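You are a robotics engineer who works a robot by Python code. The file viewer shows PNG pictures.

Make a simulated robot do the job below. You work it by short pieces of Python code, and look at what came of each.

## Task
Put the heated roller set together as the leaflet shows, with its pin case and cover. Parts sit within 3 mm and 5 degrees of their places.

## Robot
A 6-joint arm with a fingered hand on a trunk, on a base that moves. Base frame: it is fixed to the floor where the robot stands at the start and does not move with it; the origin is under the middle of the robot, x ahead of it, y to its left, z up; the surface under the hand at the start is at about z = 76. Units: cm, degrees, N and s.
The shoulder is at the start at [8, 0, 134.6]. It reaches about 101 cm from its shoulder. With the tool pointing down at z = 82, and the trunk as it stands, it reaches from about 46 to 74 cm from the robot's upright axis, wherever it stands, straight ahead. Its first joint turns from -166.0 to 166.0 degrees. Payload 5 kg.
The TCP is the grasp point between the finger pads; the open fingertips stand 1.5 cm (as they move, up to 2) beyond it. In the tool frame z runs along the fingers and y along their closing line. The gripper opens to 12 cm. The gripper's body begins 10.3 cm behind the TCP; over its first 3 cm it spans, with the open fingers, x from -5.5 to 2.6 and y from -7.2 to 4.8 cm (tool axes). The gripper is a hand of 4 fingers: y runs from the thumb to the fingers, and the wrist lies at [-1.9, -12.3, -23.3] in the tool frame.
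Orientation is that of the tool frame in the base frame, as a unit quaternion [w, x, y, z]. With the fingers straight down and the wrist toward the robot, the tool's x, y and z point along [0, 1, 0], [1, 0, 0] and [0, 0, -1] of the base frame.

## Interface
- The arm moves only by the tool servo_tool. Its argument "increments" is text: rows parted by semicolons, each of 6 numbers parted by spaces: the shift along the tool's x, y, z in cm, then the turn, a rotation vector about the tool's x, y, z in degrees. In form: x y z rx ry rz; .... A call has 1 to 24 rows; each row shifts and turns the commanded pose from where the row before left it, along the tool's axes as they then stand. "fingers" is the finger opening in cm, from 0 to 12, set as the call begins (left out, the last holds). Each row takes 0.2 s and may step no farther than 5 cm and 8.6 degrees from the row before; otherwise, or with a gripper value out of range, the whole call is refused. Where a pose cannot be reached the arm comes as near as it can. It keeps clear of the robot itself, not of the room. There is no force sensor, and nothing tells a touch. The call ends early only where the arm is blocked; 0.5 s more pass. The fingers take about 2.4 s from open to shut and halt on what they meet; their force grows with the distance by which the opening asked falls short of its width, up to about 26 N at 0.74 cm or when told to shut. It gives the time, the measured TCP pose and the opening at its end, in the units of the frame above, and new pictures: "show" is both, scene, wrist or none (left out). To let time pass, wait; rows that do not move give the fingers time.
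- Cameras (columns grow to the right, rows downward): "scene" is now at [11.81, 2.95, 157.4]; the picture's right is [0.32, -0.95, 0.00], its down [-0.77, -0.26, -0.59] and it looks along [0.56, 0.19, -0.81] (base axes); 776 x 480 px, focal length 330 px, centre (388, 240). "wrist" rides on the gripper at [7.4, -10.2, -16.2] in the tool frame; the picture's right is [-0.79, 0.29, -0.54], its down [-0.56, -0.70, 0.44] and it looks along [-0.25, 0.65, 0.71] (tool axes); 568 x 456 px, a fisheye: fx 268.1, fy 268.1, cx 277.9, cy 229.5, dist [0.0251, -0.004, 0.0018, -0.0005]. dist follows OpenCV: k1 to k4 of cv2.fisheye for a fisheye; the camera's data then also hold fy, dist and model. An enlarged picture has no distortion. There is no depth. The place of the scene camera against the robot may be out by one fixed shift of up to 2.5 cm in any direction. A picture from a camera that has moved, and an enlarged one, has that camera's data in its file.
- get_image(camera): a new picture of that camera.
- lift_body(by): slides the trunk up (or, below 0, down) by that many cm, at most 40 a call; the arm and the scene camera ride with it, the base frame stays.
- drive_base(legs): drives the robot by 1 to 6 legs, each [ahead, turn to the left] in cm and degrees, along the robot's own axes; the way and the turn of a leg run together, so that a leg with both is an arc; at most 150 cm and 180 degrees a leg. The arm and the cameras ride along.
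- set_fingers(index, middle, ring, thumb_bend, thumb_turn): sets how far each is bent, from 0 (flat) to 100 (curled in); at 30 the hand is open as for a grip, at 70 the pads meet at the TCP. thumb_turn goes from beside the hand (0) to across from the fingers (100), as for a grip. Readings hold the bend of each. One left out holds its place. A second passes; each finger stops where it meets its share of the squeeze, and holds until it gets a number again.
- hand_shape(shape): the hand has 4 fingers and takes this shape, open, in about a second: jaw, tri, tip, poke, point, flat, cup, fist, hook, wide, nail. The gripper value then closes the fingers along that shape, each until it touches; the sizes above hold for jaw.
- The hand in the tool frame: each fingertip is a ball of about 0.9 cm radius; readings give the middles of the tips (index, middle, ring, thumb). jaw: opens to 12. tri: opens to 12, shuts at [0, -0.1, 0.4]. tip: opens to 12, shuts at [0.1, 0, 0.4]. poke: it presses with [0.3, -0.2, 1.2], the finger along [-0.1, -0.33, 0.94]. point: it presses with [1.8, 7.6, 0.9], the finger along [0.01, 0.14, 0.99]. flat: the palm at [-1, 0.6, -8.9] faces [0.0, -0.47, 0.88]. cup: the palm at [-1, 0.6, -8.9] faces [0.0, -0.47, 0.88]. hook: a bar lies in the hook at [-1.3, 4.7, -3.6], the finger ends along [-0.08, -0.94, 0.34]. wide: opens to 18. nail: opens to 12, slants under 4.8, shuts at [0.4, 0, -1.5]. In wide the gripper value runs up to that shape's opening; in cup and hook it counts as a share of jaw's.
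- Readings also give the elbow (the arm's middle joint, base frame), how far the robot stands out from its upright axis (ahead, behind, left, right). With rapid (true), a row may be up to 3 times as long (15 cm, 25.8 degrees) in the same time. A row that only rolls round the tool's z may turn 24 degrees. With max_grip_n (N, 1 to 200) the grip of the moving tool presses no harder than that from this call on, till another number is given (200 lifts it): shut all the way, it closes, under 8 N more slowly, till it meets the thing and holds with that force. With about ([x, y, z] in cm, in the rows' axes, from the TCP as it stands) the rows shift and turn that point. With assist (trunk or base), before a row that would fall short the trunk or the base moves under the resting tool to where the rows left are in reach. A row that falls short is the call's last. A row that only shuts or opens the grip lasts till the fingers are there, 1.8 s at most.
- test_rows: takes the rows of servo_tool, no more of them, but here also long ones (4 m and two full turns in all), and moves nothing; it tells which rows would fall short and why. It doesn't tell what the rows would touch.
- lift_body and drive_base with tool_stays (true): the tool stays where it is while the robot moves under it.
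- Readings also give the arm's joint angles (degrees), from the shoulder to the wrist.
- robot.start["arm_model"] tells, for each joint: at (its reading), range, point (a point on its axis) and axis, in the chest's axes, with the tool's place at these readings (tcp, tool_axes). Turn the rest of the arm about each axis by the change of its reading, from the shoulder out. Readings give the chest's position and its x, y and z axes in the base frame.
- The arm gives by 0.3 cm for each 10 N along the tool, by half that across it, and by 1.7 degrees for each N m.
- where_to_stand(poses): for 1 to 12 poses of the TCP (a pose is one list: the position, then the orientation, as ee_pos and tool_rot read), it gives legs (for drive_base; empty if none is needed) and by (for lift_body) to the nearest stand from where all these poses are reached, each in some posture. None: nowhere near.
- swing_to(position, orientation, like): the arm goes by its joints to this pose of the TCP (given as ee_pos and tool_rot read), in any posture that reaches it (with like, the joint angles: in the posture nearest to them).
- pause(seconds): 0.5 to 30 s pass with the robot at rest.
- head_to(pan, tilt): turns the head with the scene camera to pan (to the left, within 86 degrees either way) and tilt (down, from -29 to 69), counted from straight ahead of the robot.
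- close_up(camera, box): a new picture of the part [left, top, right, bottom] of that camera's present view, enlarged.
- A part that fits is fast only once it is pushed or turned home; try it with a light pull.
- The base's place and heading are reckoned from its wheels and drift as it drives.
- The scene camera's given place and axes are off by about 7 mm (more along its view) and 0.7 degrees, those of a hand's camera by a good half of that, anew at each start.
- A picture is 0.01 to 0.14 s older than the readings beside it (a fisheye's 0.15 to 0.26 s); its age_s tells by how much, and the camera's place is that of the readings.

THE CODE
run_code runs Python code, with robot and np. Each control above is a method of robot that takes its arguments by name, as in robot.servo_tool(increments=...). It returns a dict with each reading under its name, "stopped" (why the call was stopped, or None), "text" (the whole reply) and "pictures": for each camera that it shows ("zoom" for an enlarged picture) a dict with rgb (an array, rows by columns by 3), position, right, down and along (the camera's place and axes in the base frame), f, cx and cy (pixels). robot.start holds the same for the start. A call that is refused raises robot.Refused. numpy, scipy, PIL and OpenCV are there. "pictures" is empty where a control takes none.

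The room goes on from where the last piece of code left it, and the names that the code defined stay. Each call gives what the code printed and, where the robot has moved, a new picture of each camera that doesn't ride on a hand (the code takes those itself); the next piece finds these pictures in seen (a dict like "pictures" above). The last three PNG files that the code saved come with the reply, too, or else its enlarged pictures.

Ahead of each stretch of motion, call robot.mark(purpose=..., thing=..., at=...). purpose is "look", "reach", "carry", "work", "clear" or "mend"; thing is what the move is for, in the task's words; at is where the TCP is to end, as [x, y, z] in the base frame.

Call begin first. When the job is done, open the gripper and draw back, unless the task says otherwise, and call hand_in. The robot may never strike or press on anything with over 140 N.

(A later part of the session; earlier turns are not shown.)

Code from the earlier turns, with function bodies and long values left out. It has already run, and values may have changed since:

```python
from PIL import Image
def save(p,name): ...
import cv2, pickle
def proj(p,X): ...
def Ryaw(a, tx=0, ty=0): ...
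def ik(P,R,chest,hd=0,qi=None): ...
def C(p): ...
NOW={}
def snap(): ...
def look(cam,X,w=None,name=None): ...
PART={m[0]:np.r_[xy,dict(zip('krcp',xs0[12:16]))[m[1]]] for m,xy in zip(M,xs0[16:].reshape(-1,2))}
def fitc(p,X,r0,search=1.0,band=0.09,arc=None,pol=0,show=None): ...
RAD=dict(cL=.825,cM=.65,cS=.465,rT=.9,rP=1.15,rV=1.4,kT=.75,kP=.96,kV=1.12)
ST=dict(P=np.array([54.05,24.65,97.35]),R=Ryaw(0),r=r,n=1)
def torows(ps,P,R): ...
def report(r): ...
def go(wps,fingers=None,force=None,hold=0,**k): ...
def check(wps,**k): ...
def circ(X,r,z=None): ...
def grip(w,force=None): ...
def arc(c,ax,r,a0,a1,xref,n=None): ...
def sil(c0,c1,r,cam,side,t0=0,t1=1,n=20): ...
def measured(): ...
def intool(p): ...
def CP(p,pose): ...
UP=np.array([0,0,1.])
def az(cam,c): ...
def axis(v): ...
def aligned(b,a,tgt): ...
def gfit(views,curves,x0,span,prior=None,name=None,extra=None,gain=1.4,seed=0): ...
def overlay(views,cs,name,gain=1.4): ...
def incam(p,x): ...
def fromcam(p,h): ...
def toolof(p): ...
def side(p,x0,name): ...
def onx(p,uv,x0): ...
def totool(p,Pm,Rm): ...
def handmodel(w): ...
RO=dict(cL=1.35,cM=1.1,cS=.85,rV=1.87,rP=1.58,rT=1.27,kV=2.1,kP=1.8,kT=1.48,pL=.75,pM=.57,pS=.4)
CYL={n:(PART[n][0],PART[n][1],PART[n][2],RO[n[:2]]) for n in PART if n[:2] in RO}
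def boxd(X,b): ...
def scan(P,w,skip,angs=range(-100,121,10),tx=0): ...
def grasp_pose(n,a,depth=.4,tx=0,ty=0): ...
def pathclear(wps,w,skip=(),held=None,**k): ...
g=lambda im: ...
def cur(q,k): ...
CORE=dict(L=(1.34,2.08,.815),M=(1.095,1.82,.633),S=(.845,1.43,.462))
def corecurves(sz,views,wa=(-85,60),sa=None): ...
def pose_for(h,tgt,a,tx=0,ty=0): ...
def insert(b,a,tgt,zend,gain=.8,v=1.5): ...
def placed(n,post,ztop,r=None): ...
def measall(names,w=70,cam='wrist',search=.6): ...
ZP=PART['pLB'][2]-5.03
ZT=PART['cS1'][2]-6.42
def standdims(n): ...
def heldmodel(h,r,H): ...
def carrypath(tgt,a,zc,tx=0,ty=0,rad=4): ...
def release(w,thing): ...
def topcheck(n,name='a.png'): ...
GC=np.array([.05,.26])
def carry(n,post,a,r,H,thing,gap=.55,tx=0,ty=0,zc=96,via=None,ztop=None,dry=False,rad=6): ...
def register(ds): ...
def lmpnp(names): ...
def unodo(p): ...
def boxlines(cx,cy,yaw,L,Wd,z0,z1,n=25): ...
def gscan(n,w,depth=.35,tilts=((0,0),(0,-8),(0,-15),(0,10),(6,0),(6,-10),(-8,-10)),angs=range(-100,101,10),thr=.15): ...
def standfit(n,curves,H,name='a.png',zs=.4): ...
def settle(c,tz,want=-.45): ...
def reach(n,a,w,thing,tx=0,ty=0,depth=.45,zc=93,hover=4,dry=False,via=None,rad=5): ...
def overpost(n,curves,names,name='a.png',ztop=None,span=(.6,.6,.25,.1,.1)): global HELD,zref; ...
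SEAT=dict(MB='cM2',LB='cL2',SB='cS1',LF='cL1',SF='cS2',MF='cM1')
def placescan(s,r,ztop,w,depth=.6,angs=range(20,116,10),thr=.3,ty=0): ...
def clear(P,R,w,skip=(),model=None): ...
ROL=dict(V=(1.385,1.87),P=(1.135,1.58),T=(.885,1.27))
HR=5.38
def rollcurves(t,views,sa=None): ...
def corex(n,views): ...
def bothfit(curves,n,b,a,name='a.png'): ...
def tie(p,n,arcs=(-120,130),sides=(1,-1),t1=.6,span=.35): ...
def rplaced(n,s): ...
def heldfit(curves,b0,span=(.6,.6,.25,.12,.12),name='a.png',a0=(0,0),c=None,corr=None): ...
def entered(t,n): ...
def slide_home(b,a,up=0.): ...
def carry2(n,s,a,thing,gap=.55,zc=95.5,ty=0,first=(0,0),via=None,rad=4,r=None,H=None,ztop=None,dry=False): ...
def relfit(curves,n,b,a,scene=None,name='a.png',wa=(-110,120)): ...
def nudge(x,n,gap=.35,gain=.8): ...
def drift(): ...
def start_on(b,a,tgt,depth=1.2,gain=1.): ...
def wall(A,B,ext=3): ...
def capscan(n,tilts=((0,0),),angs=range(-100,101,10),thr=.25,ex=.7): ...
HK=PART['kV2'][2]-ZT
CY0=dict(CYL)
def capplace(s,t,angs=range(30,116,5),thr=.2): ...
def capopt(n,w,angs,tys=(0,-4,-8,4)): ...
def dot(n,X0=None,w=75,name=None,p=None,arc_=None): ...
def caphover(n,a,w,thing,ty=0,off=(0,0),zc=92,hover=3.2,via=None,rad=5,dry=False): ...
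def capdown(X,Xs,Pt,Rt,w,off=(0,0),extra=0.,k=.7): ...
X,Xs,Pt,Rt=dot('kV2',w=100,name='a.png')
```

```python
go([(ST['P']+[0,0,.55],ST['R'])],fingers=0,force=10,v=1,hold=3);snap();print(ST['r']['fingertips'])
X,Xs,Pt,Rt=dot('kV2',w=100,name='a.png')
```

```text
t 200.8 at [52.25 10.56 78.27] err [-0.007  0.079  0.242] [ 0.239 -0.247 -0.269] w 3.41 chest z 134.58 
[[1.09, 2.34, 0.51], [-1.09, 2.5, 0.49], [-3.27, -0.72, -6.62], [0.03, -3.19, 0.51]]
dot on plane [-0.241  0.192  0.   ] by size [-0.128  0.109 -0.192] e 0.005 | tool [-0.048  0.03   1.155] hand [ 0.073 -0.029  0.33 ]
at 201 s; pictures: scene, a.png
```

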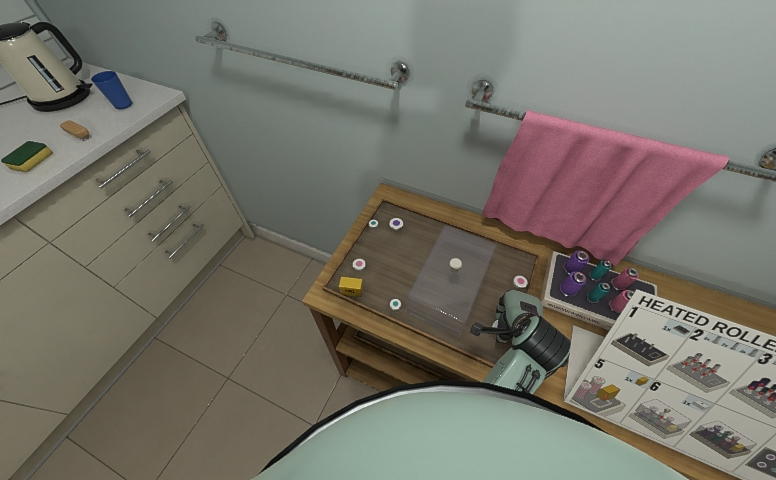

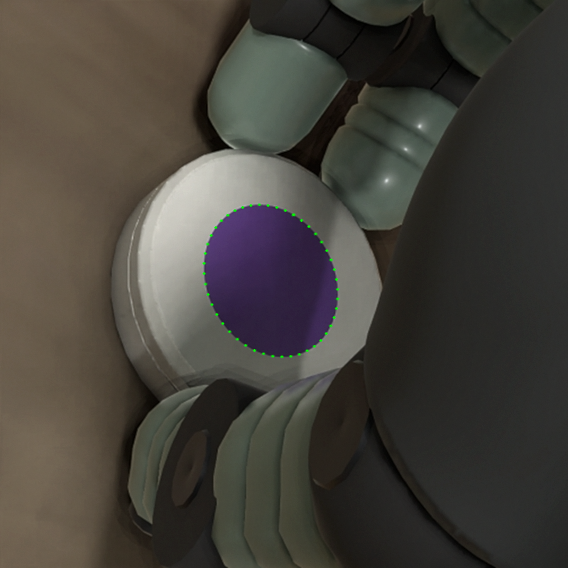

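```python
robot.mark(purpose='carry',thing='a purple cap, onto the back purple roller',at=[73.2,-4,86.9])
go([(ST['P']+[0,0,2.2],ST['R'])],v=1.2);snap();print(ST['r']['fingertips'])
KD=dict(V=(1.151,2.1),P=(.971,1.8),T=(.754,1.475))
def capcurves(t,views,sa=None):
    rd,ro=KD[t]
    def cur(v,k):
        p=views[k];cam=p['position'];b=v[:3];a=axis(v);tp=b+a*HK;e=az(cam.copy(),b)
        if p['cam']=='wrist':
            return [(arc(tp,a,rd,0,355,e,90),0),(arc(tp-a*.12,a,ro,-110,30,e),0),(arc(b,a,ro-.02,-70,25,e),0)]
        return [(arc(tp,a,rd,0,360,e),0)]+([(arc(b,a,ro,sa[0],sa[1],e),0)] if sa else [])
    return cur
HH=HK
def capfit(t,b0,a0=(0,0),span=(.6,.6,.5,.12,.12),corr=None,name='a.png'):
    z=look('wrist',np.array(b0)+[0,0,.5],w=85);v=[C(z) if corr is None else CP(z,corr)]
    x,sc=gfit(v,capcurves(t,v),np.r_[b0,a0],span,name=name,gain=1.)
    h=incam(v[0],x);b,a=fromcam(intool(z),h)
    print('cap',x[:3],'tilt',np.degrees(x[3:5]).round(1),'score %.2f'%sc,'| tool',b,a);return h,z
Pm,Rm=measured();HELD,zref=capfit('V',Pm+Rm@np.array([0,0.05,2.1]))
```

```text
t 202.1 at [52.45 10.41 80.33] err [ 0.193 -0.071  0.102] [ 0.324 -0.006 -0.269] w 2.44 chest z 134.53 
[[1.08, 1.46, 0.27], [-1.11, 1.53, 0.32], [-3.34, -0.61, -7.73], [0.1, -1.57, 0.1]]
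cap [52.301 10.262 78.256] tilt [-2.7 -3.2] score 0.88 | tool [-0.249 -0.007  2.127] [-0.056 -0.043 -0.998]
at 202 s; pictures: scene, a.png
```

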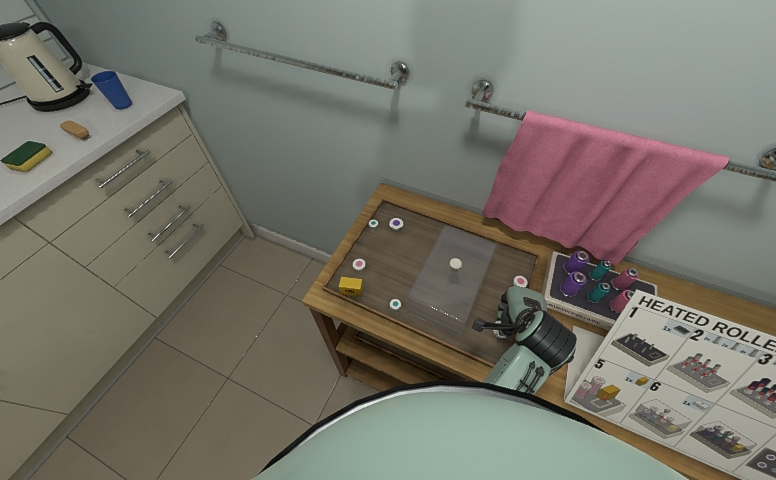

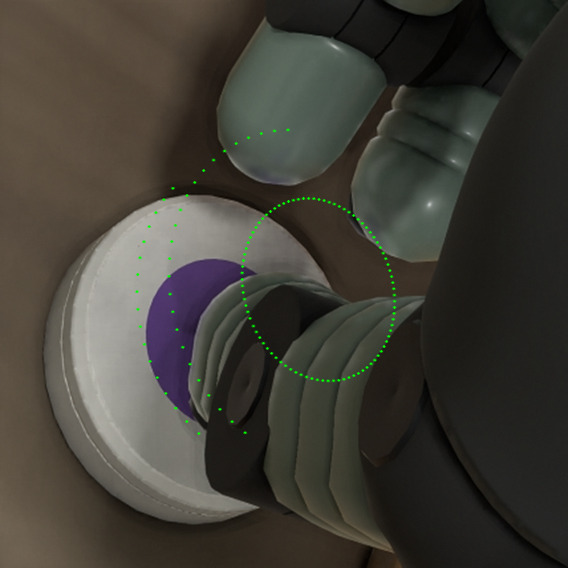

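```python
robot.mark(purpose='mend',thing='the purple cap that stayed on the tray',at=[52.3,10.4,78])
r=robot.hand_shape(shape='nail');report(r);print(r['fingertips'],r['bend'])
grip(4.8);snap();save(NOW['wrist'],'b.png')
X,Xs,Pt,Rt=dot('kV2',w=130,name='a.png');z=look('scene',PART['kV2'],name='c.png');print(ST['r']['bend'])
```

```text
t 203.2 at [52.44 10.41 80.3 ] err [ 0.183 -0.071  0.072] [ 0.324 -0.006 -0.269] w 11.04 chest z 134.53 
[[0.19, 6.45, 0.44], [-1.24, -0.46, -5.31], [-3.34, -0.76, -6.51], [0.05, -6.78, 0.31]] [32.0, 92.0, 95.0, 34.0, 98.0]
t 205.2 at [52.45 10.41 80.29] err [ 0.193 -0.071  0.062] [ 0.324 -0.006 -0.269] w 4.65 chest z 134.53 
tips [[0.31, 3.0, -1.58], [-1.22, -0.32, -5.76], [-3.29, -0.79, -6.65], [0.09, -3.22, -1.42]]
dot on plane [-0.593  0.172  0.   ] by size [-0.49   0.092 -0.203] e 0.001 | tool [-0.135 -0.309  3.181] hand [0.049 0.024 0.146]
[67.0, 94.0, 96.0, 42.0, 100.0]
at 205 s; pictures: scene, b.png, a.png, c.png
```

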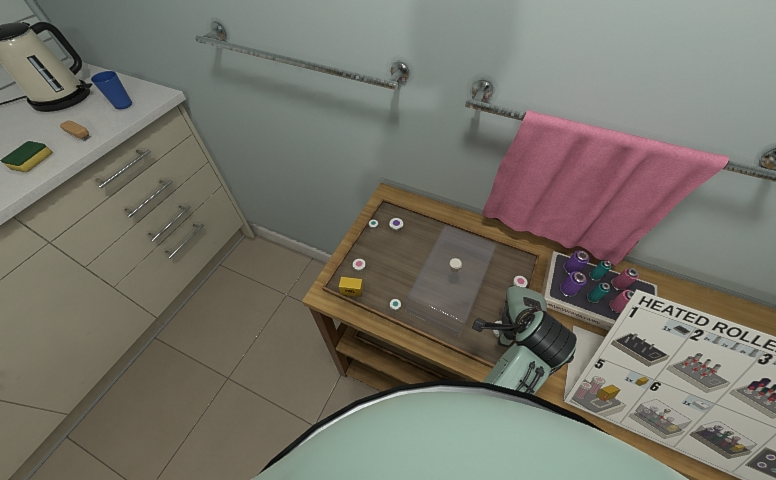

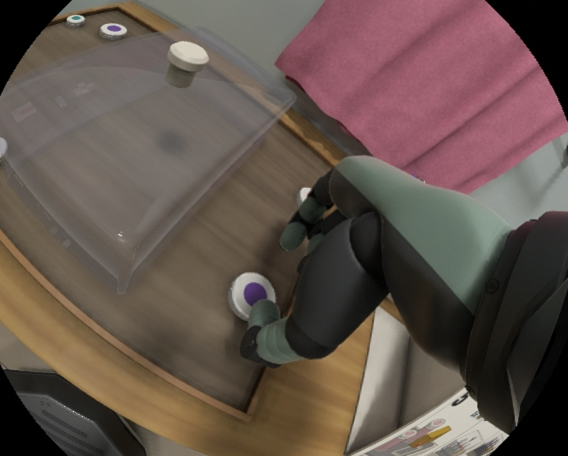

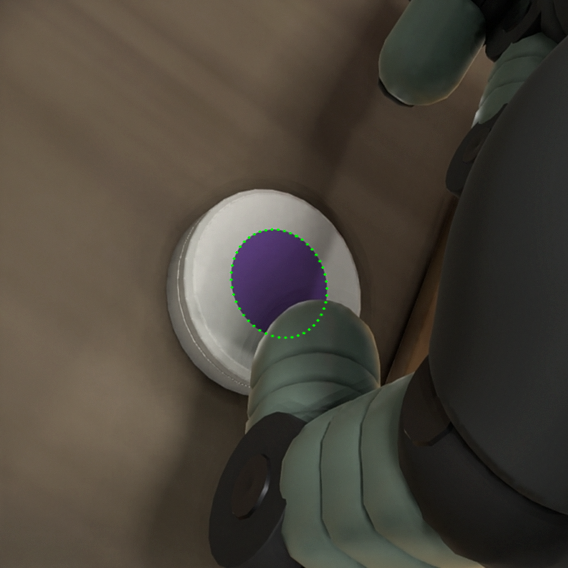

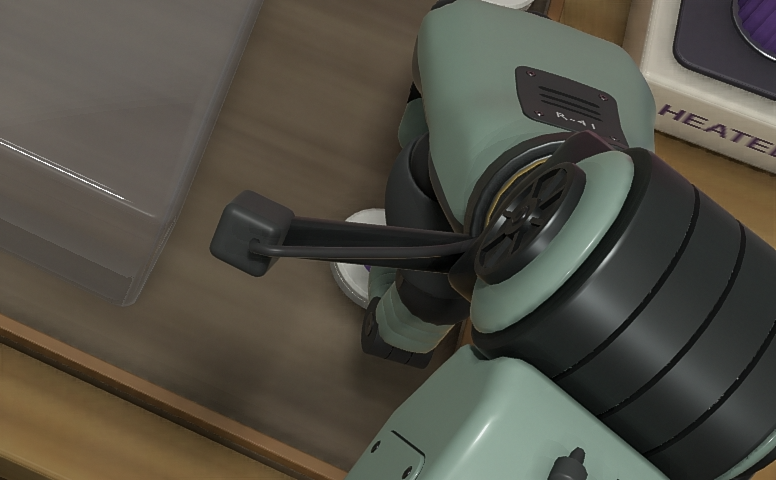

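```python
GN=np.array([.32,.05])
def naildown(X,Xs,Pt,Rt,w=None,off=(0,0),ztop=-.72,k=.8):
    Xe=X+(Xs-X)*k;c=Rt.T@(Xe-Pt);up=Rt.T@UP
    dz=(Rt.T@(Xs-Pt))[2]-ztop;c0=c+up*(-1.-c[2])/up[2]
    d=ST['R']@np.r_[c0[:2]-(GN-np.array(off)),0];d[2]=0;d[:2]-=drift()
    print('down',dz,'side',d)
    go([(ST['P']+d+[0,0,-1.2],ST['R']),(ST['P']+d+[0,0,-dz],ST['R'])],fingers=w,v=1.3,rad=1);snap();print(ST['r']['fingertips'])
PART['kV2']=X.copy()
naildown(X,Xs,Pt,Rt)
X,Xs,Pt,Rt=dot('kV2',w=130,name='a.png');z=look('scene',PART['kV2'],name='b.png')
```

```text
down 3.9012248220378654 side [-0.272 -0.415  0.   ]
t 206.8 at [52.09  9.99 76.41] err [ 0.105 -0.076  0.083] [ 0.324 -0.006 -0.107] w 4.81 chest z 134.53 
[[0.31, 3.33, -1.48], [-1.23, -0.38, -5.58], [-3.29, -0.86, -6.55], [0.17, -3.38, -1.79]]
dot on plane [-0.09  -0.119  0.   ] by size [ 0.127 -0.272 -0.334] e 0.004 | tool [ 0.272 -0.056 -0.701] hand [ 0.082 -0.138  0.031]
at 207 s; pictures: scene, a.png, b.png
```

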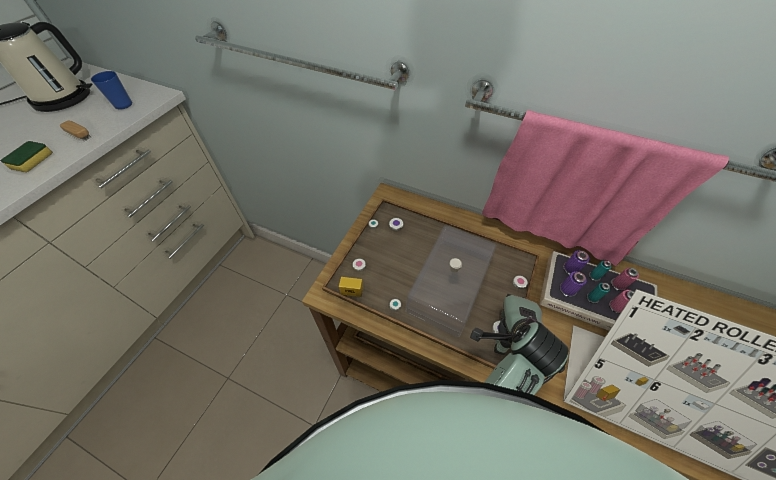

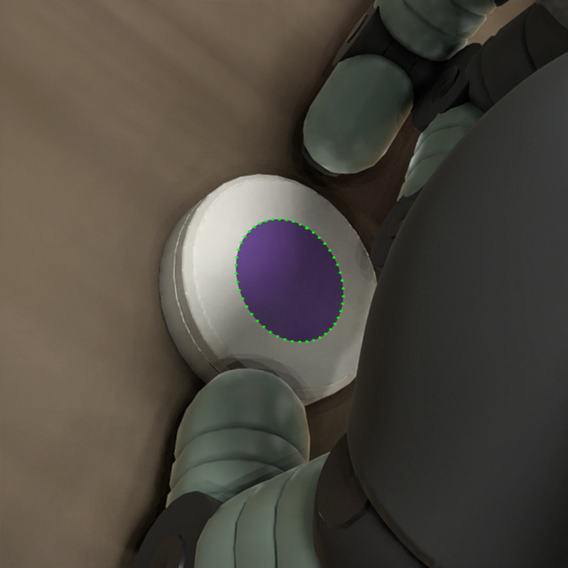

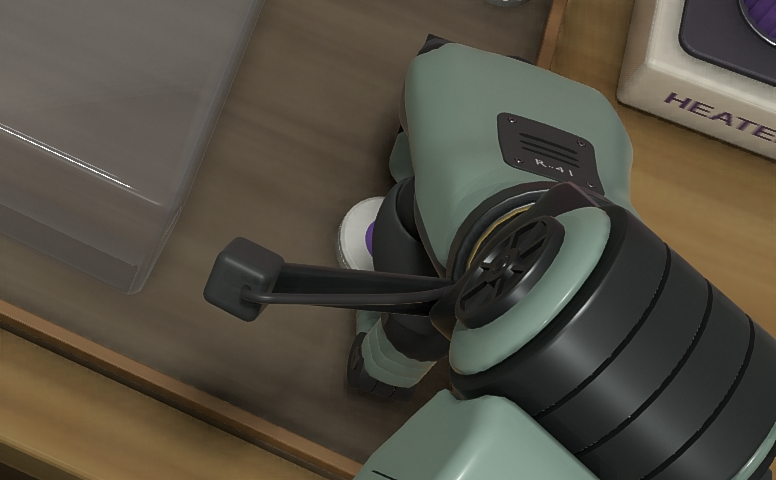

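```python
def rows(ps,**k):
    r=robot.servo_tool(increments=torows(ps,ST['P'],ST['R']),**k);ST['P'],ST['R']=ps[-1];report(r);print('tips',r['fingertips'][0],r['fingertips'][3]);return r
P0,R0=ST['P'].copy(),ST['R']
rows([(P0-[0,0,.12],R0)]+[(P0-[0,0,.12],R0)]*4,fingers=0,max_grip_n=5);snap();z=look('wrist',PART['kV2'],w=130,name='b.png')
robot.mark(purpose='carry',thing='a purple cap, onto the back purple roller',at=[73.2,-4,85.5])
rows([(P0+[0,0,d],R0) for d in(.6,1.4,2.2)]);snap()
Pm,Rm=measured();z=look('wrist',Pm+Rm@[.3,0,-.5],w=130,name='a.png');z=look('scene',PART['kV2'],name='c.png')
```

```text
t 208.2 at [52.05  9.98 76.27] err [ 0.065 -0.086  0.063] [ 0.324 -0.006 -0.269] w 3.65 chest z 134.53 
tips [0.29, 2.77, -1.47] [0.29, -2.91, -1.7]
t 209.3 at [52.04 10.05 78.42] err [ 0.055 -0.016 -0.107] [ 0.324 -0.006 -0.269] w 3.58 chest z 134.53 
tips [0.29, 2.77, -1.47] [0.34, -2.82, -1.68]
at 209 s; pictures: scene, b.png, a.png, c.png
```

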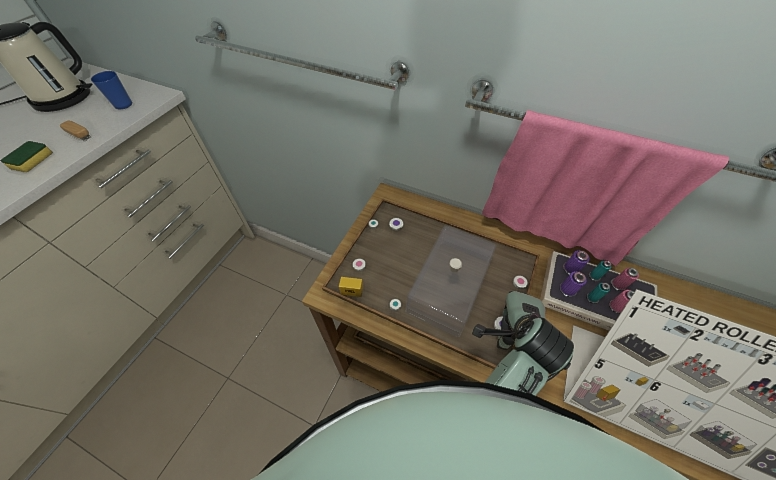

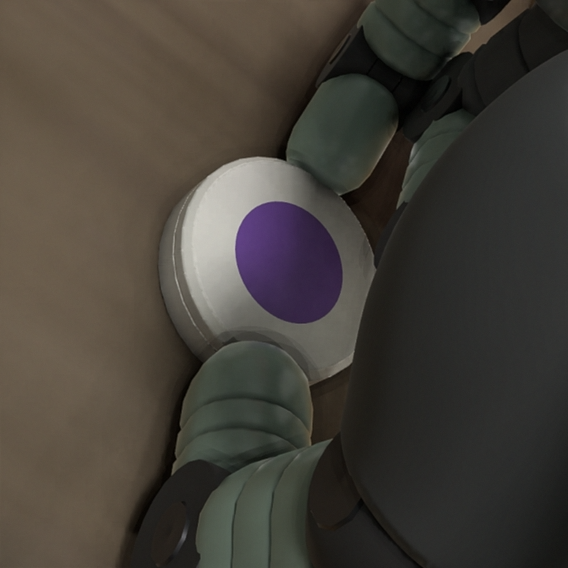

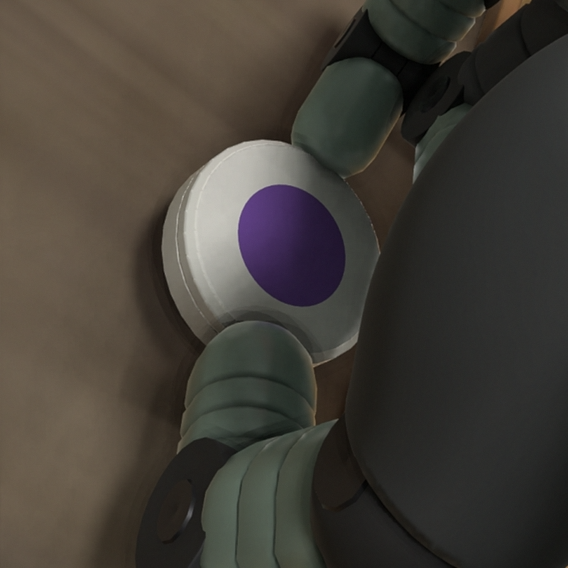

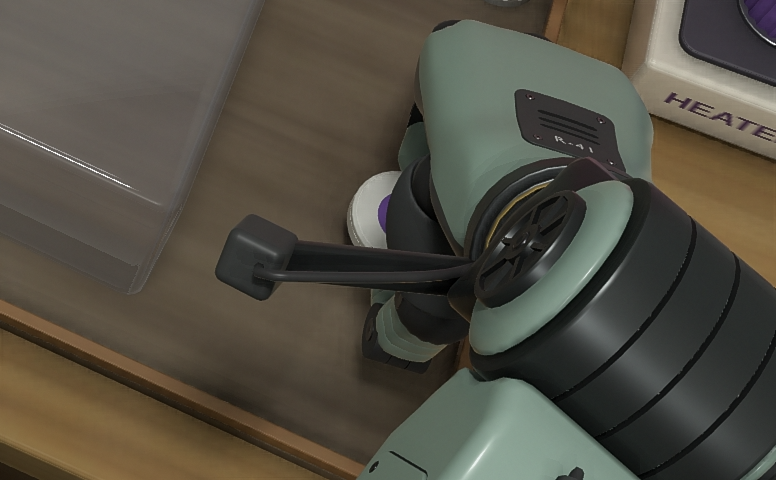

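```python
def capcurves(t,views,sa=None):
    rd,ro=KD[t]
    def cur(v,k):
        p=views[k];cam=p['position'];b=v[:3];a=axis(v);tp=b+a*HK;e=az(cam.copy(),b)
        if p['cam']=='wrist':
            return [(arc(tp,a,rd,0,355,e,90),0),(arc(tp-a*.12,a,ro,-135,-90,e,14),0),(arc(tp-a*.12,a,ro,-70,15,e),0),(arc(b,a,ro-.02,-70,15,e),0)]
        return [(arc(tp,a,rd,0,360,e),0)]+([(arc(b,a,ro,sa[0],sa[1],e),0)] if sa else [])
    return cur
def capfit(t,b0,a0=(0,0),span=(.6,.6,.5,.12,.12),corr=None,name='a.png'):
    z=look('wrist',np.array(b0)+[0,0,.5],w=95);v=[C(z) if corr is None else CP(z,corr)]
    x,sc=gfit(v,capcurves(t,v),np.r_[b0,a0],span,name=name,gain=1.)
    h=incam(v[0],x);b,a=fromcam(intool(z),h)
    print('cap',x[:3],'tilt',np.degrees(x[3:5]).round(1),'score %.2f'%sc,'| tool',b,a);return h,z
HELD,zref=capfit('V',Pm+Rm@np.array([.3,0.15,.2]))
zw=look('wrist',Pm+Rm@np.array([0,0,-2.]),w=230,name='b.png');ZW=intool(zw)
```

```text
cap [52.273 10.58  78.424] tilt [0.4 0.1] score 2.53 | tool [ 0.514  0.002 -0.103] [ 0.006  0.009 -1.   ]
at 209 s; pictures: a.png, b.png
```

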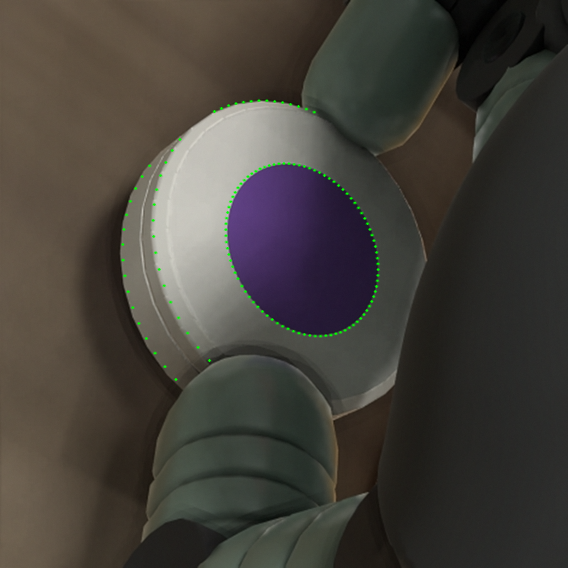

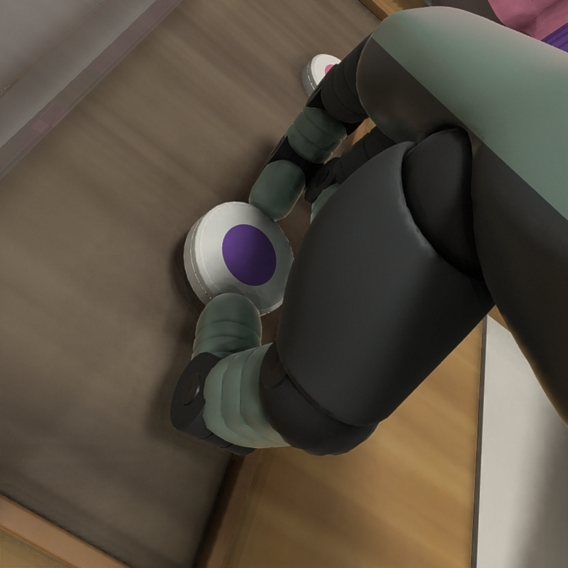

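```python
for x0 in(1.3,1.5):print(x0,'thumb distal',onx(ZW,(192,392),x0),'thumb mid',onx(ZW,(278,382),x0+.1),'index distal',onx(ZW,(276,150),x0),'index mid',onx(ZW,(316,93),x0+.2))
trimodel=handmodel
def nailmodel(w):
    # in the hand camera's tool frame (0.6 cm further out than the readings)
    ty=w/2+.9;S=[]
    def cap(a,ra,b,rb,n=4):
        for t in np.linspace(0,1,n):S.append((*(np.array(a)*(1-t)+np.array(b)*t),ra*(1-t)+rb*t))
    T=(.4,-ty,-1.);D=(.4,-ty-2.1,-2.0);Mi=(.4,-4.6-.4*(ty-2.8),-5.2);B=(.5,-4.5,-9.)
    cap(T,.9,D,1.1);cap(D,1.1,Mi,1.25);cap(Mi,1.4,B,2.)
    T=(.4,ty+.1,-.95);D=(.4,ty+1.9,-1.4);Mi=(.5,6.2+.5*(ty-2.8),-3.5);K=(1.1,3.7,-6.6)
    cap(T,.9,D,1.);cap(D,1.,Mi,1.15);cap(Mi,1.15,K,1.3)
    for x_,dz in((-1.1,.6),(-3.2,0)):cap((x_,2.9,-2.7+dz),1.15,(x_,-.3,-3.8+dz),1.05);cap((x_,2.9,-2.7+dz),1.15,(x_,3.7,-6.6),1.3)
    for x_ in(-4.2,-1.5,1.):cap((x_,3,-8),1.8,(x_*.7-.5,-5,-14),2.4,5)
    cap((-1.9,-5,-14),3.8,(-1.9,-12.3,-23.3),5.2,5);cap((7.4,-10.2,-16.2),1.5,(1,-9,-18),1.)
    return np.array(S)
im=zw['rgb'].copy()
for s_ in nailmodel(3.8)[:40]:
    d=s_[:3]-ZW['position'];u=proj(ZW,s_[:3]);cv2.circle(im,tuple(np.round(u).astype(int)),int(s_[3]*ZW['f']/(d@ZW['along'])),(0,255,0),1)
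Image.fromarray(im).save('a.png')
```

```text
1.3 thumb distal [[ 1.3   -5.61  -2.398]] thumb mid [[ 1.4   -6.112 -6.71 ]] index distal [[ 1.3    4.234 -1.877]] index mid [[ 1.5    5.714 -4.11 ]]
1.5 thumb distal [[ 1.5   -5.778 -2.877]] thumb mid [[ 1.6   -6.266 -7.045]] index distal [[ 1.5    3.728 -2.373]] index mid [[ 1.7    5.137 -4.544]]
at 209 s; pictures: a.png
```

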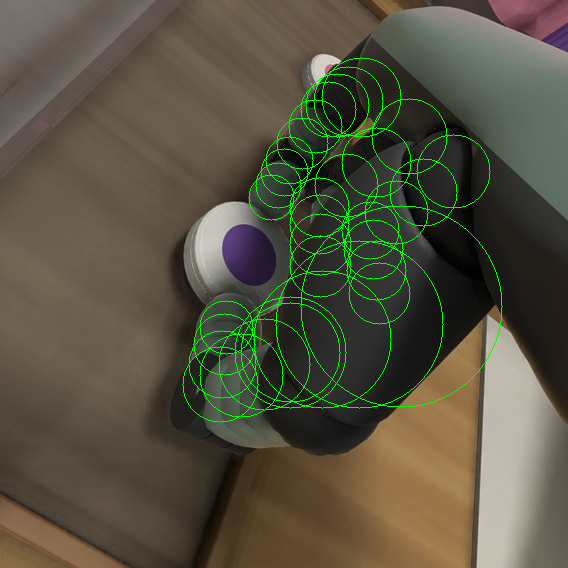

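```python
def nailmodel(w):
    ty=w/2+.9;S=[]
    def cap(a,ra,b,rb,n=4):
        for t in np.linspace(0,1,n):S.append((*(np.array(a)*(1-t)+np.array(b)*t),ra*(1-t)+rb*t))
    T=(.4,-ty,-1.05);D=(.4,-ty-2.8,-2.4);Mi=(.4,-6.1-.5*(ty-2.8),-6.5);B=(.5,-4.8,-9.5)
    cap(T,.9,D,1.1,5);cap(D,1.15,Mi,1.25);cap(Mi,1.4,B,2.)
    T=(.4,ty+.1,-.95);D=(.4,ty+1.8,-1.55);Mi=(.5,6.0+.5*(ty-2.8),-3.8);K=(1.1,3.7,-6.6)
    cap(T,.9,D,1.);cap(D,1.,Mi,1.15);cap(Mi,1.15,K,1.3)
    for x_,dz in((-1.1,.6),(-3.2,0)):cap((x_,2.9,-2.7+dz),1.15,(x_,-.3,-3.8+dz),1.05);cap((x_,2.9,-2.7+dz),1.15,(x_,3.7,-6.6),1.3)
    for x_ in(-4.2,-1.5,1.):cap((x_,3,-8),1.8,(x_*.7-.5,-5,-14),2.4,5)
    cap((-1.9,-5,-14),3.8,(-1.9,-12.3,-23.3),5.2,5);cap((7.4,-10.2,-16.2),1.5,(1,-9,-18),1.)
    return np.array(S)
handmodel=nailmodel
NB=np.array([.45,0,-.1]);CY0=dict(CYL)
def capplace(s,t,angs=range(30,116,5),up=0):
    o=[]
    for a_ in angs:
        R=Ryaw(a_);P=np.r_[PART['d'+s][:2],ZP+5.6+up]-R@NB;c,k=clear(P,R,2*RO[t]+.4,(SEAT[s],'r'+s,'k'+s))
        if c>-.3:o.append('%d:%.1f %s'%(a_,c,k))
    print(s,' | '.join(o));CYL['k'+s]=(*PART['d'+s][:2],ZP+5.6+HK,RO[t])
for s,t in [('LB','kV'),('LF','kV'),('SB','kT'),('SF','kT'),('MB','kP'),('MF','kP')]:capplace(s,t)
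CYL.clear();CYL.update(CY0);print()
for s,t in [('LB','kV'),('MB','kP'),('MF','kP'),('SB','kT'),('SF','kT'),('LF','kV')]:capplace(s,t)
CYL.clear();CYL.update(CY0)
def nailpose(n,a,ty=0):
    R=Ryaw(a,0,ty);return np.r_[PART[n][:2],ZT+.85]-R@np.array([.35,.05,-.95]),R
def nailscan(n,tys=(0,),angs=range(-100,101,10),thr=.15):
    ch=np.array(ST['r']['chest position'])
    for ty in tys:
        o=[]
        for a_ in angs:
            P,R=nailpose(n,a_,ty);c,k=clear(P,R,min(4.8,2*RO[n[:2]]+.9),(n,))
            if c>thr and ik(P,R,ch)[1]<.01:o.append('%d:%.1f %s'%(a_,c,k))
        print(n,ty,' | '.join(o))
for n in['kP2','kP1','kV1']:nailscan(n)
for n in['kT1','kT2']:nailscan(n,(0,-15,-25),angs=range(-100,101,5),thr=0)
```

```text
LB 45:-0.2 towel | 50:0.2 towel | 55:0.6 towel | 60:0.9 cS1 | 65:0.9 cS1 | 70:0.7 cS1 | 75:0.3 cS1 | 80:-0.0 cS1 | 85:-0.3 cS1
LF 30:0.1 kLB | 35:0.5 kLB | 40:0.7 cS2 | 45:0.7 cS2 | 50:0.7 cS2 | 55:0.7 cS2 | 60:0.9 cS2 | 65:0.9 cS2 | 70:0.8 cS2 | 75:0.4 cS2 | 80:0.0 cS2 | 85:-0.2 cS2 | 105:-0.3 cS2 | 110:-0.0 cS2 | 115:0.3 cS2
SB 45:-0.1 towel | 50:0.2 towel | 55:0.6 towel | 60:0.5 kLB | 65:0.2 kLB | 70:-0.1 kLB | 75:-0.2 kLB
SF 50:-0.1 leaf | 55:0.1 leaf | 60:0.5 leaf | 65:0.3 kLF | 70:0.0 kLF | 75:-0.2 kLF | 115:-0.3 kLF
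MB 30:0.0 towel | 35:0.5 towel | 40:0.8 towel | 45:1.0 kSF | 50:1.0 kSF | 55:1.2 kSF | 60:1.0 kSB | 65:0.6 kSB | 70:0.3 kSB | 75:0.0 kSB | 80:-0.2 kSB
MF 65:-0.2 leaf | 70:0.1 leaf | 75:-0.0 kSF | 80:-0.2 kSF | 110:-0.3 kSF | 115:-0.1 kSF

LB 45:-0.2 towel | 50:0.2 towel | 55:0.6 towel | 60:0.9 cS1 | 65:0.9 cS1 | 70:0.7 cS1 | 75:0.3 cS1 | 80:-0.0 cS1 | 85:-0.3 cS1
MB 30:0.0 towel | 35:0.5 towel | 40:0.8 towel | 45:1.2 towel | 50:1.5 towel | 55:1.7 towel | 60:1.6 cS1 | 65:1.2 cS1 | 70:0.9 cS1 | 75:0.6 cS1 | 80:0.3 cS1 | 85:-0.1 towel
MF 65:-0.2 leaf | 70:0.1 leaf | 75:0.5 leaf | 80:0.3 cS2 | 85:0.1 cS2 | 90:-0.0 cS2 | 95:-0.1 cS2 | 100:-0.0 cS2 | 105:0.1 cS2 | 110:0.2 cS2 | 115:0.5 cS2
SB 45:-0.1 towel | 50:0.2 kMB | 55:0.1 kMB | 60:0.0 kMB | 65:0.0 kMB | 70:-0.2 kMB
SF 50:-0.1 leaf | 55:0.1 kMF | 60:0.0 kMF | 65:0.0 kMF | 70:-0.2 kMF
LF 30:0.1 kLB | 35:0.5 kLB | 40:0.5 kSF | 45:0.5 kSF | 50:0.5 kSF | 55:0.5 kSF | 60:0.4 kSF | 65:0.3 kSF | 70:0.2 kSF | 75:-0.2 kSF | 115:-0.3 kSF
kP2 0 0:0.3 rimR
kP1 0 30:0.4 pins | 40:0.7 rimL | 50:0.3 rimL
kV1 0 -80:1.0 kT1 | -70:1.7 rimL | -60:2.0 rimL | -50:2.4 rimL | -40:2.9 rimL | -30:3.1 rimB | -20:2.7 rimB | -10:2.5 rimB | 0:2.7 rimB | 10:3.1 rimB | 20:2.6 rimB | 30:2.0 rimB | 40:1.3 kT1 | 50:0.5 kT1
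kT1 0 0:0.0 rimL | 5:0.4 rimL | 10:0.3 rimL | 15:0.0 rimL
kT1 -15 5:0.2 rimL | 10:0.2 rimL
kT1 -25 5:0.1 rimL | 10:0.0 rimL
kT2 0 -60:0.0 cover
kT2 -15 -60:0.1 cover | -55:0.2 rimF | -50:0.0 cover
kT2 -25 -60:0.1 cover | -55:0.0 rimF
at 209 s; pictures: none, as the robot has not moved
```

```python
carry2('kV2','LB',62,'a purple cap, onto the back purple roller',zc=91,gap=.6,first=(1,0),rad=5)
def capover(s,t,names,scene=None,name='a.png'):
    global HELD,zref
    n='d'+s;lmpnp(names);b,a=fromcam(CP(NOW['wrist'],ST['n']),HELD);print('rigid guess',b-PART[n],a)
    HELD,zref=capfit(t,b,a[:2],span=(.4,.4,.3,.1,.1),corr=ST['n'],name=None);b,a=fromcam(CP(NOW['wrist'],ST['n']),HELD);print('refit',b-PART[n],a)
    z=look('wrist',PART[n]-[0,0,2.2],w=125);p=CP(z,ST['n']);T_=PART[n];f=np.r_[T_[:2],ZP+.2];e=az(p['position'].copy(),f);rf=CORE[s[0]][1];ro=ROL[t][1];tp=f+[0,0,HR]
    def cur(v,k):
        d=np.r_[v,0];return [(arc(f+d,UP,rf,-75,60,e,40),0),(sil(f+d,tp+d,ro-.01,p['position'],-1,.1,.9,16),0),(arc(tp+d,UP,ro-.05,-80,10,e),0)]
    d,sc=gfit([p],cur,[0,0],[.35,.35],prior=[.4,.4]);print('tie',d,'%.2f'%sc,'-> offset',b-np.r_[d,0]-T_,'drift',drift())
    overlay([p],lambda k:[c for c,_ in cur(d,0)+capcurves(t,[p])(np.r_[b,a[:2]/a[2]],0)],name,1.3)
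    return b,a,d
b,a,d=capover('LB','V',['dLF','dSF','dSB','kP2']);z=look('scene',b,name='b.png')
```

```text
rows 15 ik err 0.00 leaflet 18.3 maxstep 7 [ 18.  31.   0.  80. -25. -83.  41.]
path clear [('1.5', 'towel')] min 1.5
t 212.7 at [73.05 -4.47 86.84] err [ 0.163  0.003 -0.12 ] [ 0.427 -0.114 -0.231] w 3.6 chest z 134.53 
pnp [('dLF', [-0.11, 0.23]), ('kP2', [0.03, 0.03])] [-0.008 -0.266 -0.122 -0.024 -0.143 -0.572] 0.038
rigid guess [ 0.226 -0.05   0.606] [ 0.004 -0.006  1.   ]
cap [73.568 -4.236 87.095] tilt [ 0.  -0.7] score 2.30 | tool [ 0.537 -0.039 -0.126] [ 0.     0.013 -1.   ]
refit [ 0.227 -0.003  0.629] [ 0.001 -0.012  1.   ]
tie [0.072 0.196] 2.11 -> offset [ 0.155 -0.199  0.629] drift [-0.098 -0.044]
at 213 s; pictures: scene, a.png, b.png
```

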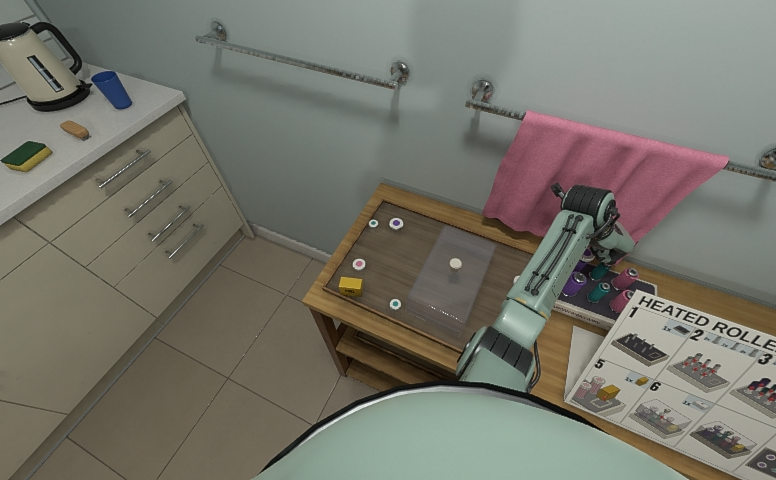

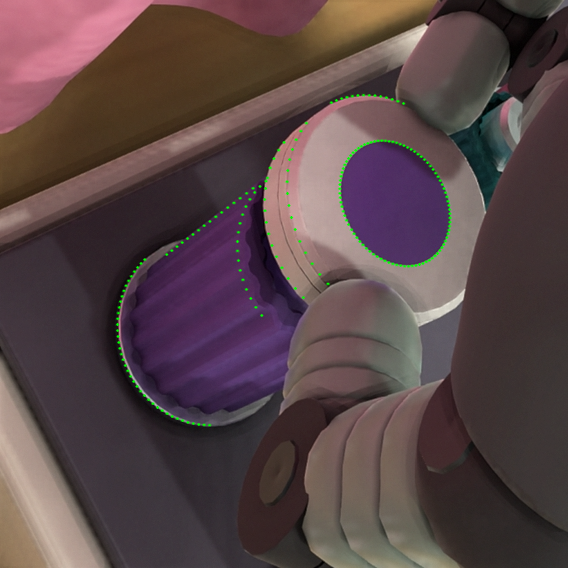

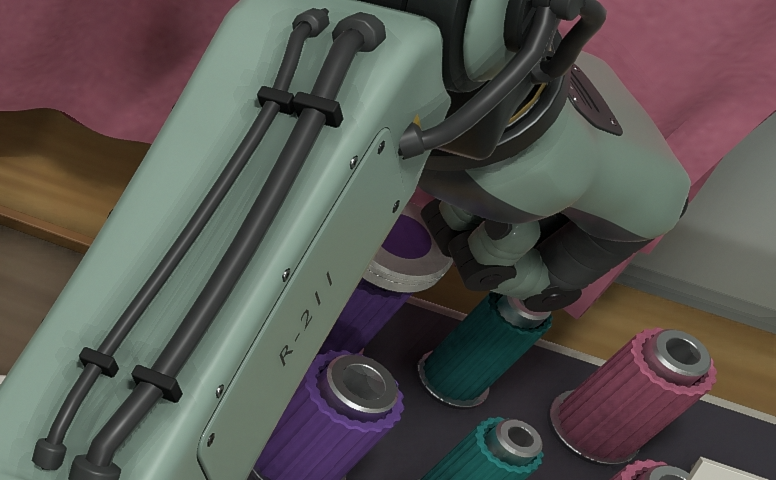

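```python
def lat(p,T_):
    e=az(p['position'].copy(),T_);return np.array([-e[1],e[0]])
def capscene(s,t,b,a,dots=(20,200),sa=(-5,95),name='b.png'):
    p=C(look('scene',b));rd,ro=KD[t];e=az(p['position'].copy(),b)
    def cur(v,k):
        bb=np.r_[v,b[2]];tp=bb+a*HK
        return [(arc(tp,a,rd,dots[0],dots[1],e,40),0),(arc(bb,a,ro-.02,sa[0],sa[1],e,24),0),(arc(tp-a*.12,a,ro,sa[0],sa[1],e,24),0)]
    v,sc=gfit([p],cur,b[:2],[.6,.6],name=name,gain=1.2);n1=lat(p,b);print('scene',v-PART['d'+s][:2],'%.2f'%sc,'lateral %.3f'%((v-PART['d'+s][:2])@n1),n1);return v,n1
def combine(s,b,d,v,n1):
    T_=PART['d'+s];n2=lat(C(NOW['wrist']),T_);ow=b[:2]-d-T_[:2];os=v-T_[:2]
    o=np.linalg.solve(np.array([n1,n2]),[os@n1,ow@n2]);print('wrist',ow,'combined',o,'scene along',(os-o)@np.array([n1[1],-n1[0]]));return o
v,n1=capscene('LB','V',b,a,dots=(-30,150));o=combine('LB',b,d,v,n1)
```

```text
scene [-0.135 -0.07 ] 2.12 lateral 0.124 [-0.459 -0.889]
wrist [ 0.155 -0.199] combined [ 0.154 -0.219] scene along 0.32454995874388676
at 213 s; pictures: b.png
```

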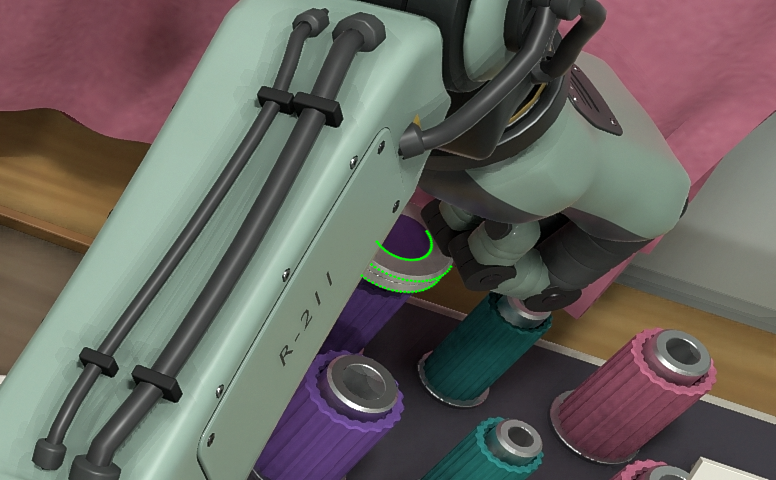

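```python
def capon(s,o,gap,down,a=None):
    d=np.r_[-(o+drift()),0];P,R=ST['P']+d,ST['R']
    if a is not None:
        b=np.r_[PART['d'+s][:2]+o,PART['d'+s][2]+gap];P,R=aligned(b,a,b+d)
    zs=[.05,max(.1,gap-.2),gap+.1,gap+down*.6,gap+down]
    rows([(P-[0,0,z_],R) for z_ in zs]);snap()
def capslip(t,name='a.png'):
    b,a=fromcam(C(NOW['wrist']),HELD);h,z=capfit(t,b,a[:2],span=(.5,.5,.6,.2,.2),name=name);b2,a2=fromcam(C(NOW['wrist']),h);print('slip',b2-b,'tilt change',np.degrees(a2-a)[:2]);return b2,a2
capon('LB',o,.42,.6,a);b,a=capslip('V');z=look('scene',b,name='b.png')
```

```text
t 214.2 at [72.9  -4.22 86.14] err [ 0.069 -0.01   0.2  ] [ 0.458  0.232 -0.236] w 3.64 chest z 134.53 
tips [0.29, 2.77, -1.47] [0.34, -2.82, -1.68]
cap [73.323 -3.994 86.297] tilt [ 0.2 -1.5] score 2.24 | tool [ 0.569 -0.051 -0.213] [-0.005  0.036 -0.999]
slip [0.022 0.027 0.087] tilt change [ 0.34  -1.322]
at 214 s; pictures: scene, a.png, b.png
```

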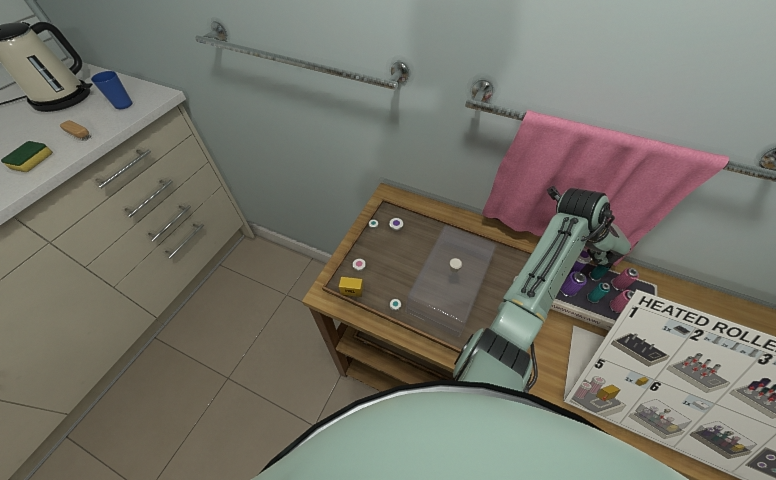

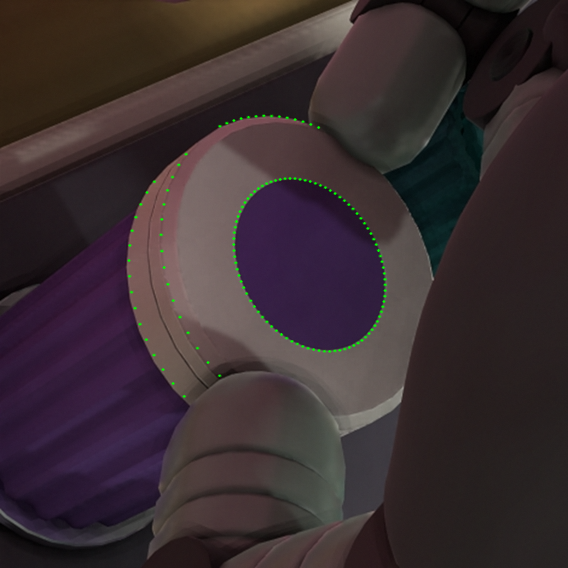

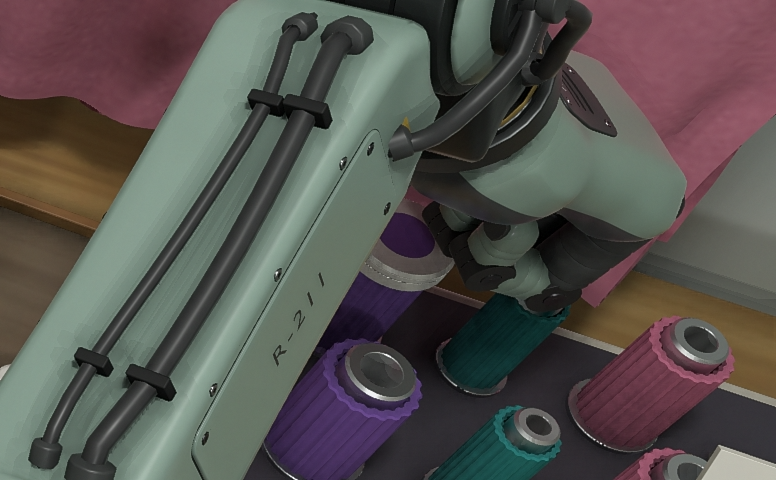

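```python
b,a,d=capover('LB','V',['dLF','dSF'],name='a.png');v,n1=capscene('LB','V',b,a,dots=(-30,150));o=combine('LB',b,d,v,n1)
z=look('scene',b,w=45,name='c.png')
```

```text
pnp [('dLF', [-0.18, -0.03])] [-0.094 -0.087  0.048  0.044 -0.038  0.01 ] 0.003
rigid guess [ 0.109  0.208 -0.304] [-0.003 -0.003  1.   ]
cap [73.481 -4.021 86.22 ] tilt [ 0.  -1.5] score 2.32 | tool [ 0.567 -0.027 -0.183] [-0.007  0.035 -0.999]
refit [ 0.14   0.212 -0.246] [ 0.    -0.026  1.   ]
tie [0.193 0.138] 2.42 -> offset [-0.053  0.074 -0.246] drift [-0.041 -0.036]
scene [-0.146  0.116] 2.12 lateral -0.037 [-0.457 -0.89 ]
wrist [-0.053  0.074] combined [-0.053  0.069] scene along 0.10373218699469078
at 214 s; pictures: a.png, b.png, c.png
```

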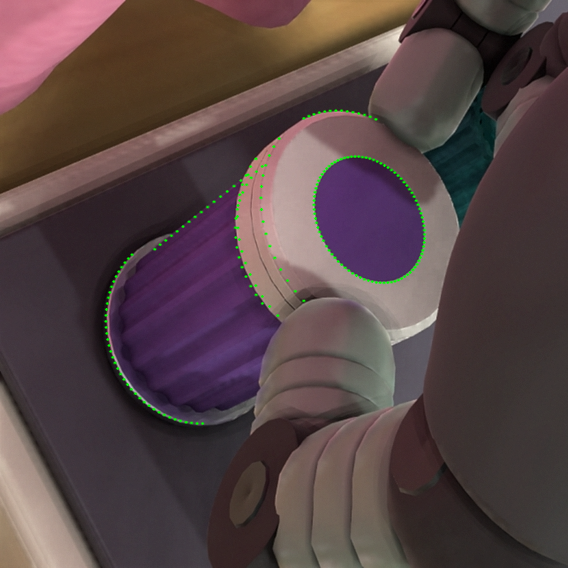

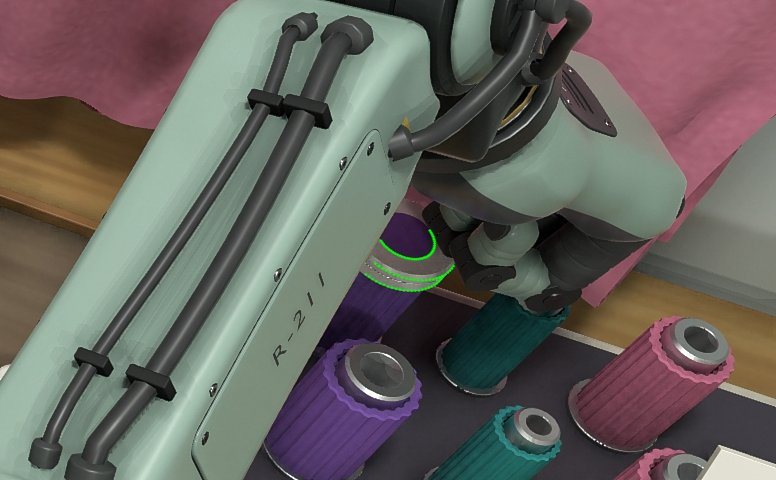

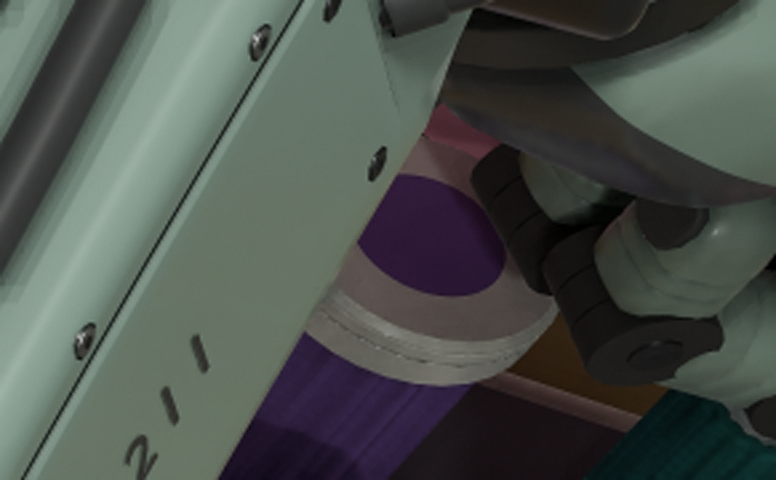

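```python
robot.mark(purpose='work',thing='press the purple cap home',at=list(ST['P']-[0,0,.4]))
s0=look('scene',b);P0,R0=ST['P'].copy(),ST['R']
rows([(P0,R0),(P0-[0,0,.2],R0),(P0-[0,0,.45],R0)],fingers=0,max_grip_n=14);snap()
b2,a2=capslip('V');v2,n1=capscene('LB','V',b,a2,dots=(-30,150));print('scene: moved down by',(v2-v)@np.array([n1[1],-n1[0]])*71/67)
```

```text
t 215.1 at [72.88 -4.18 86.09] err [0.049 0.03  0.6  ] [ 0.319 -0.157 -0.233] w 3.54 chest z 134.54 
tips [0.29, 2.59, -1.45] [0.34, -2.82, -1.68]
cap [73.219 -3.925 86.167] tilt [ 0.3 -1.4] score 2.30 | tool [ 0.562 -0.066 -0.248] [-0.001  0.04  -0.999]
slip [-0.023  0.033  0.065] tilt change [ 0.466 -0.135]
scene [-0.144  0.154] 2.09 lateral -0.071 [-0.456 -0.89 ]
scene: moved down by 0.016934941697877366
at 215 s; pictures: scene, a.png, b.png
```

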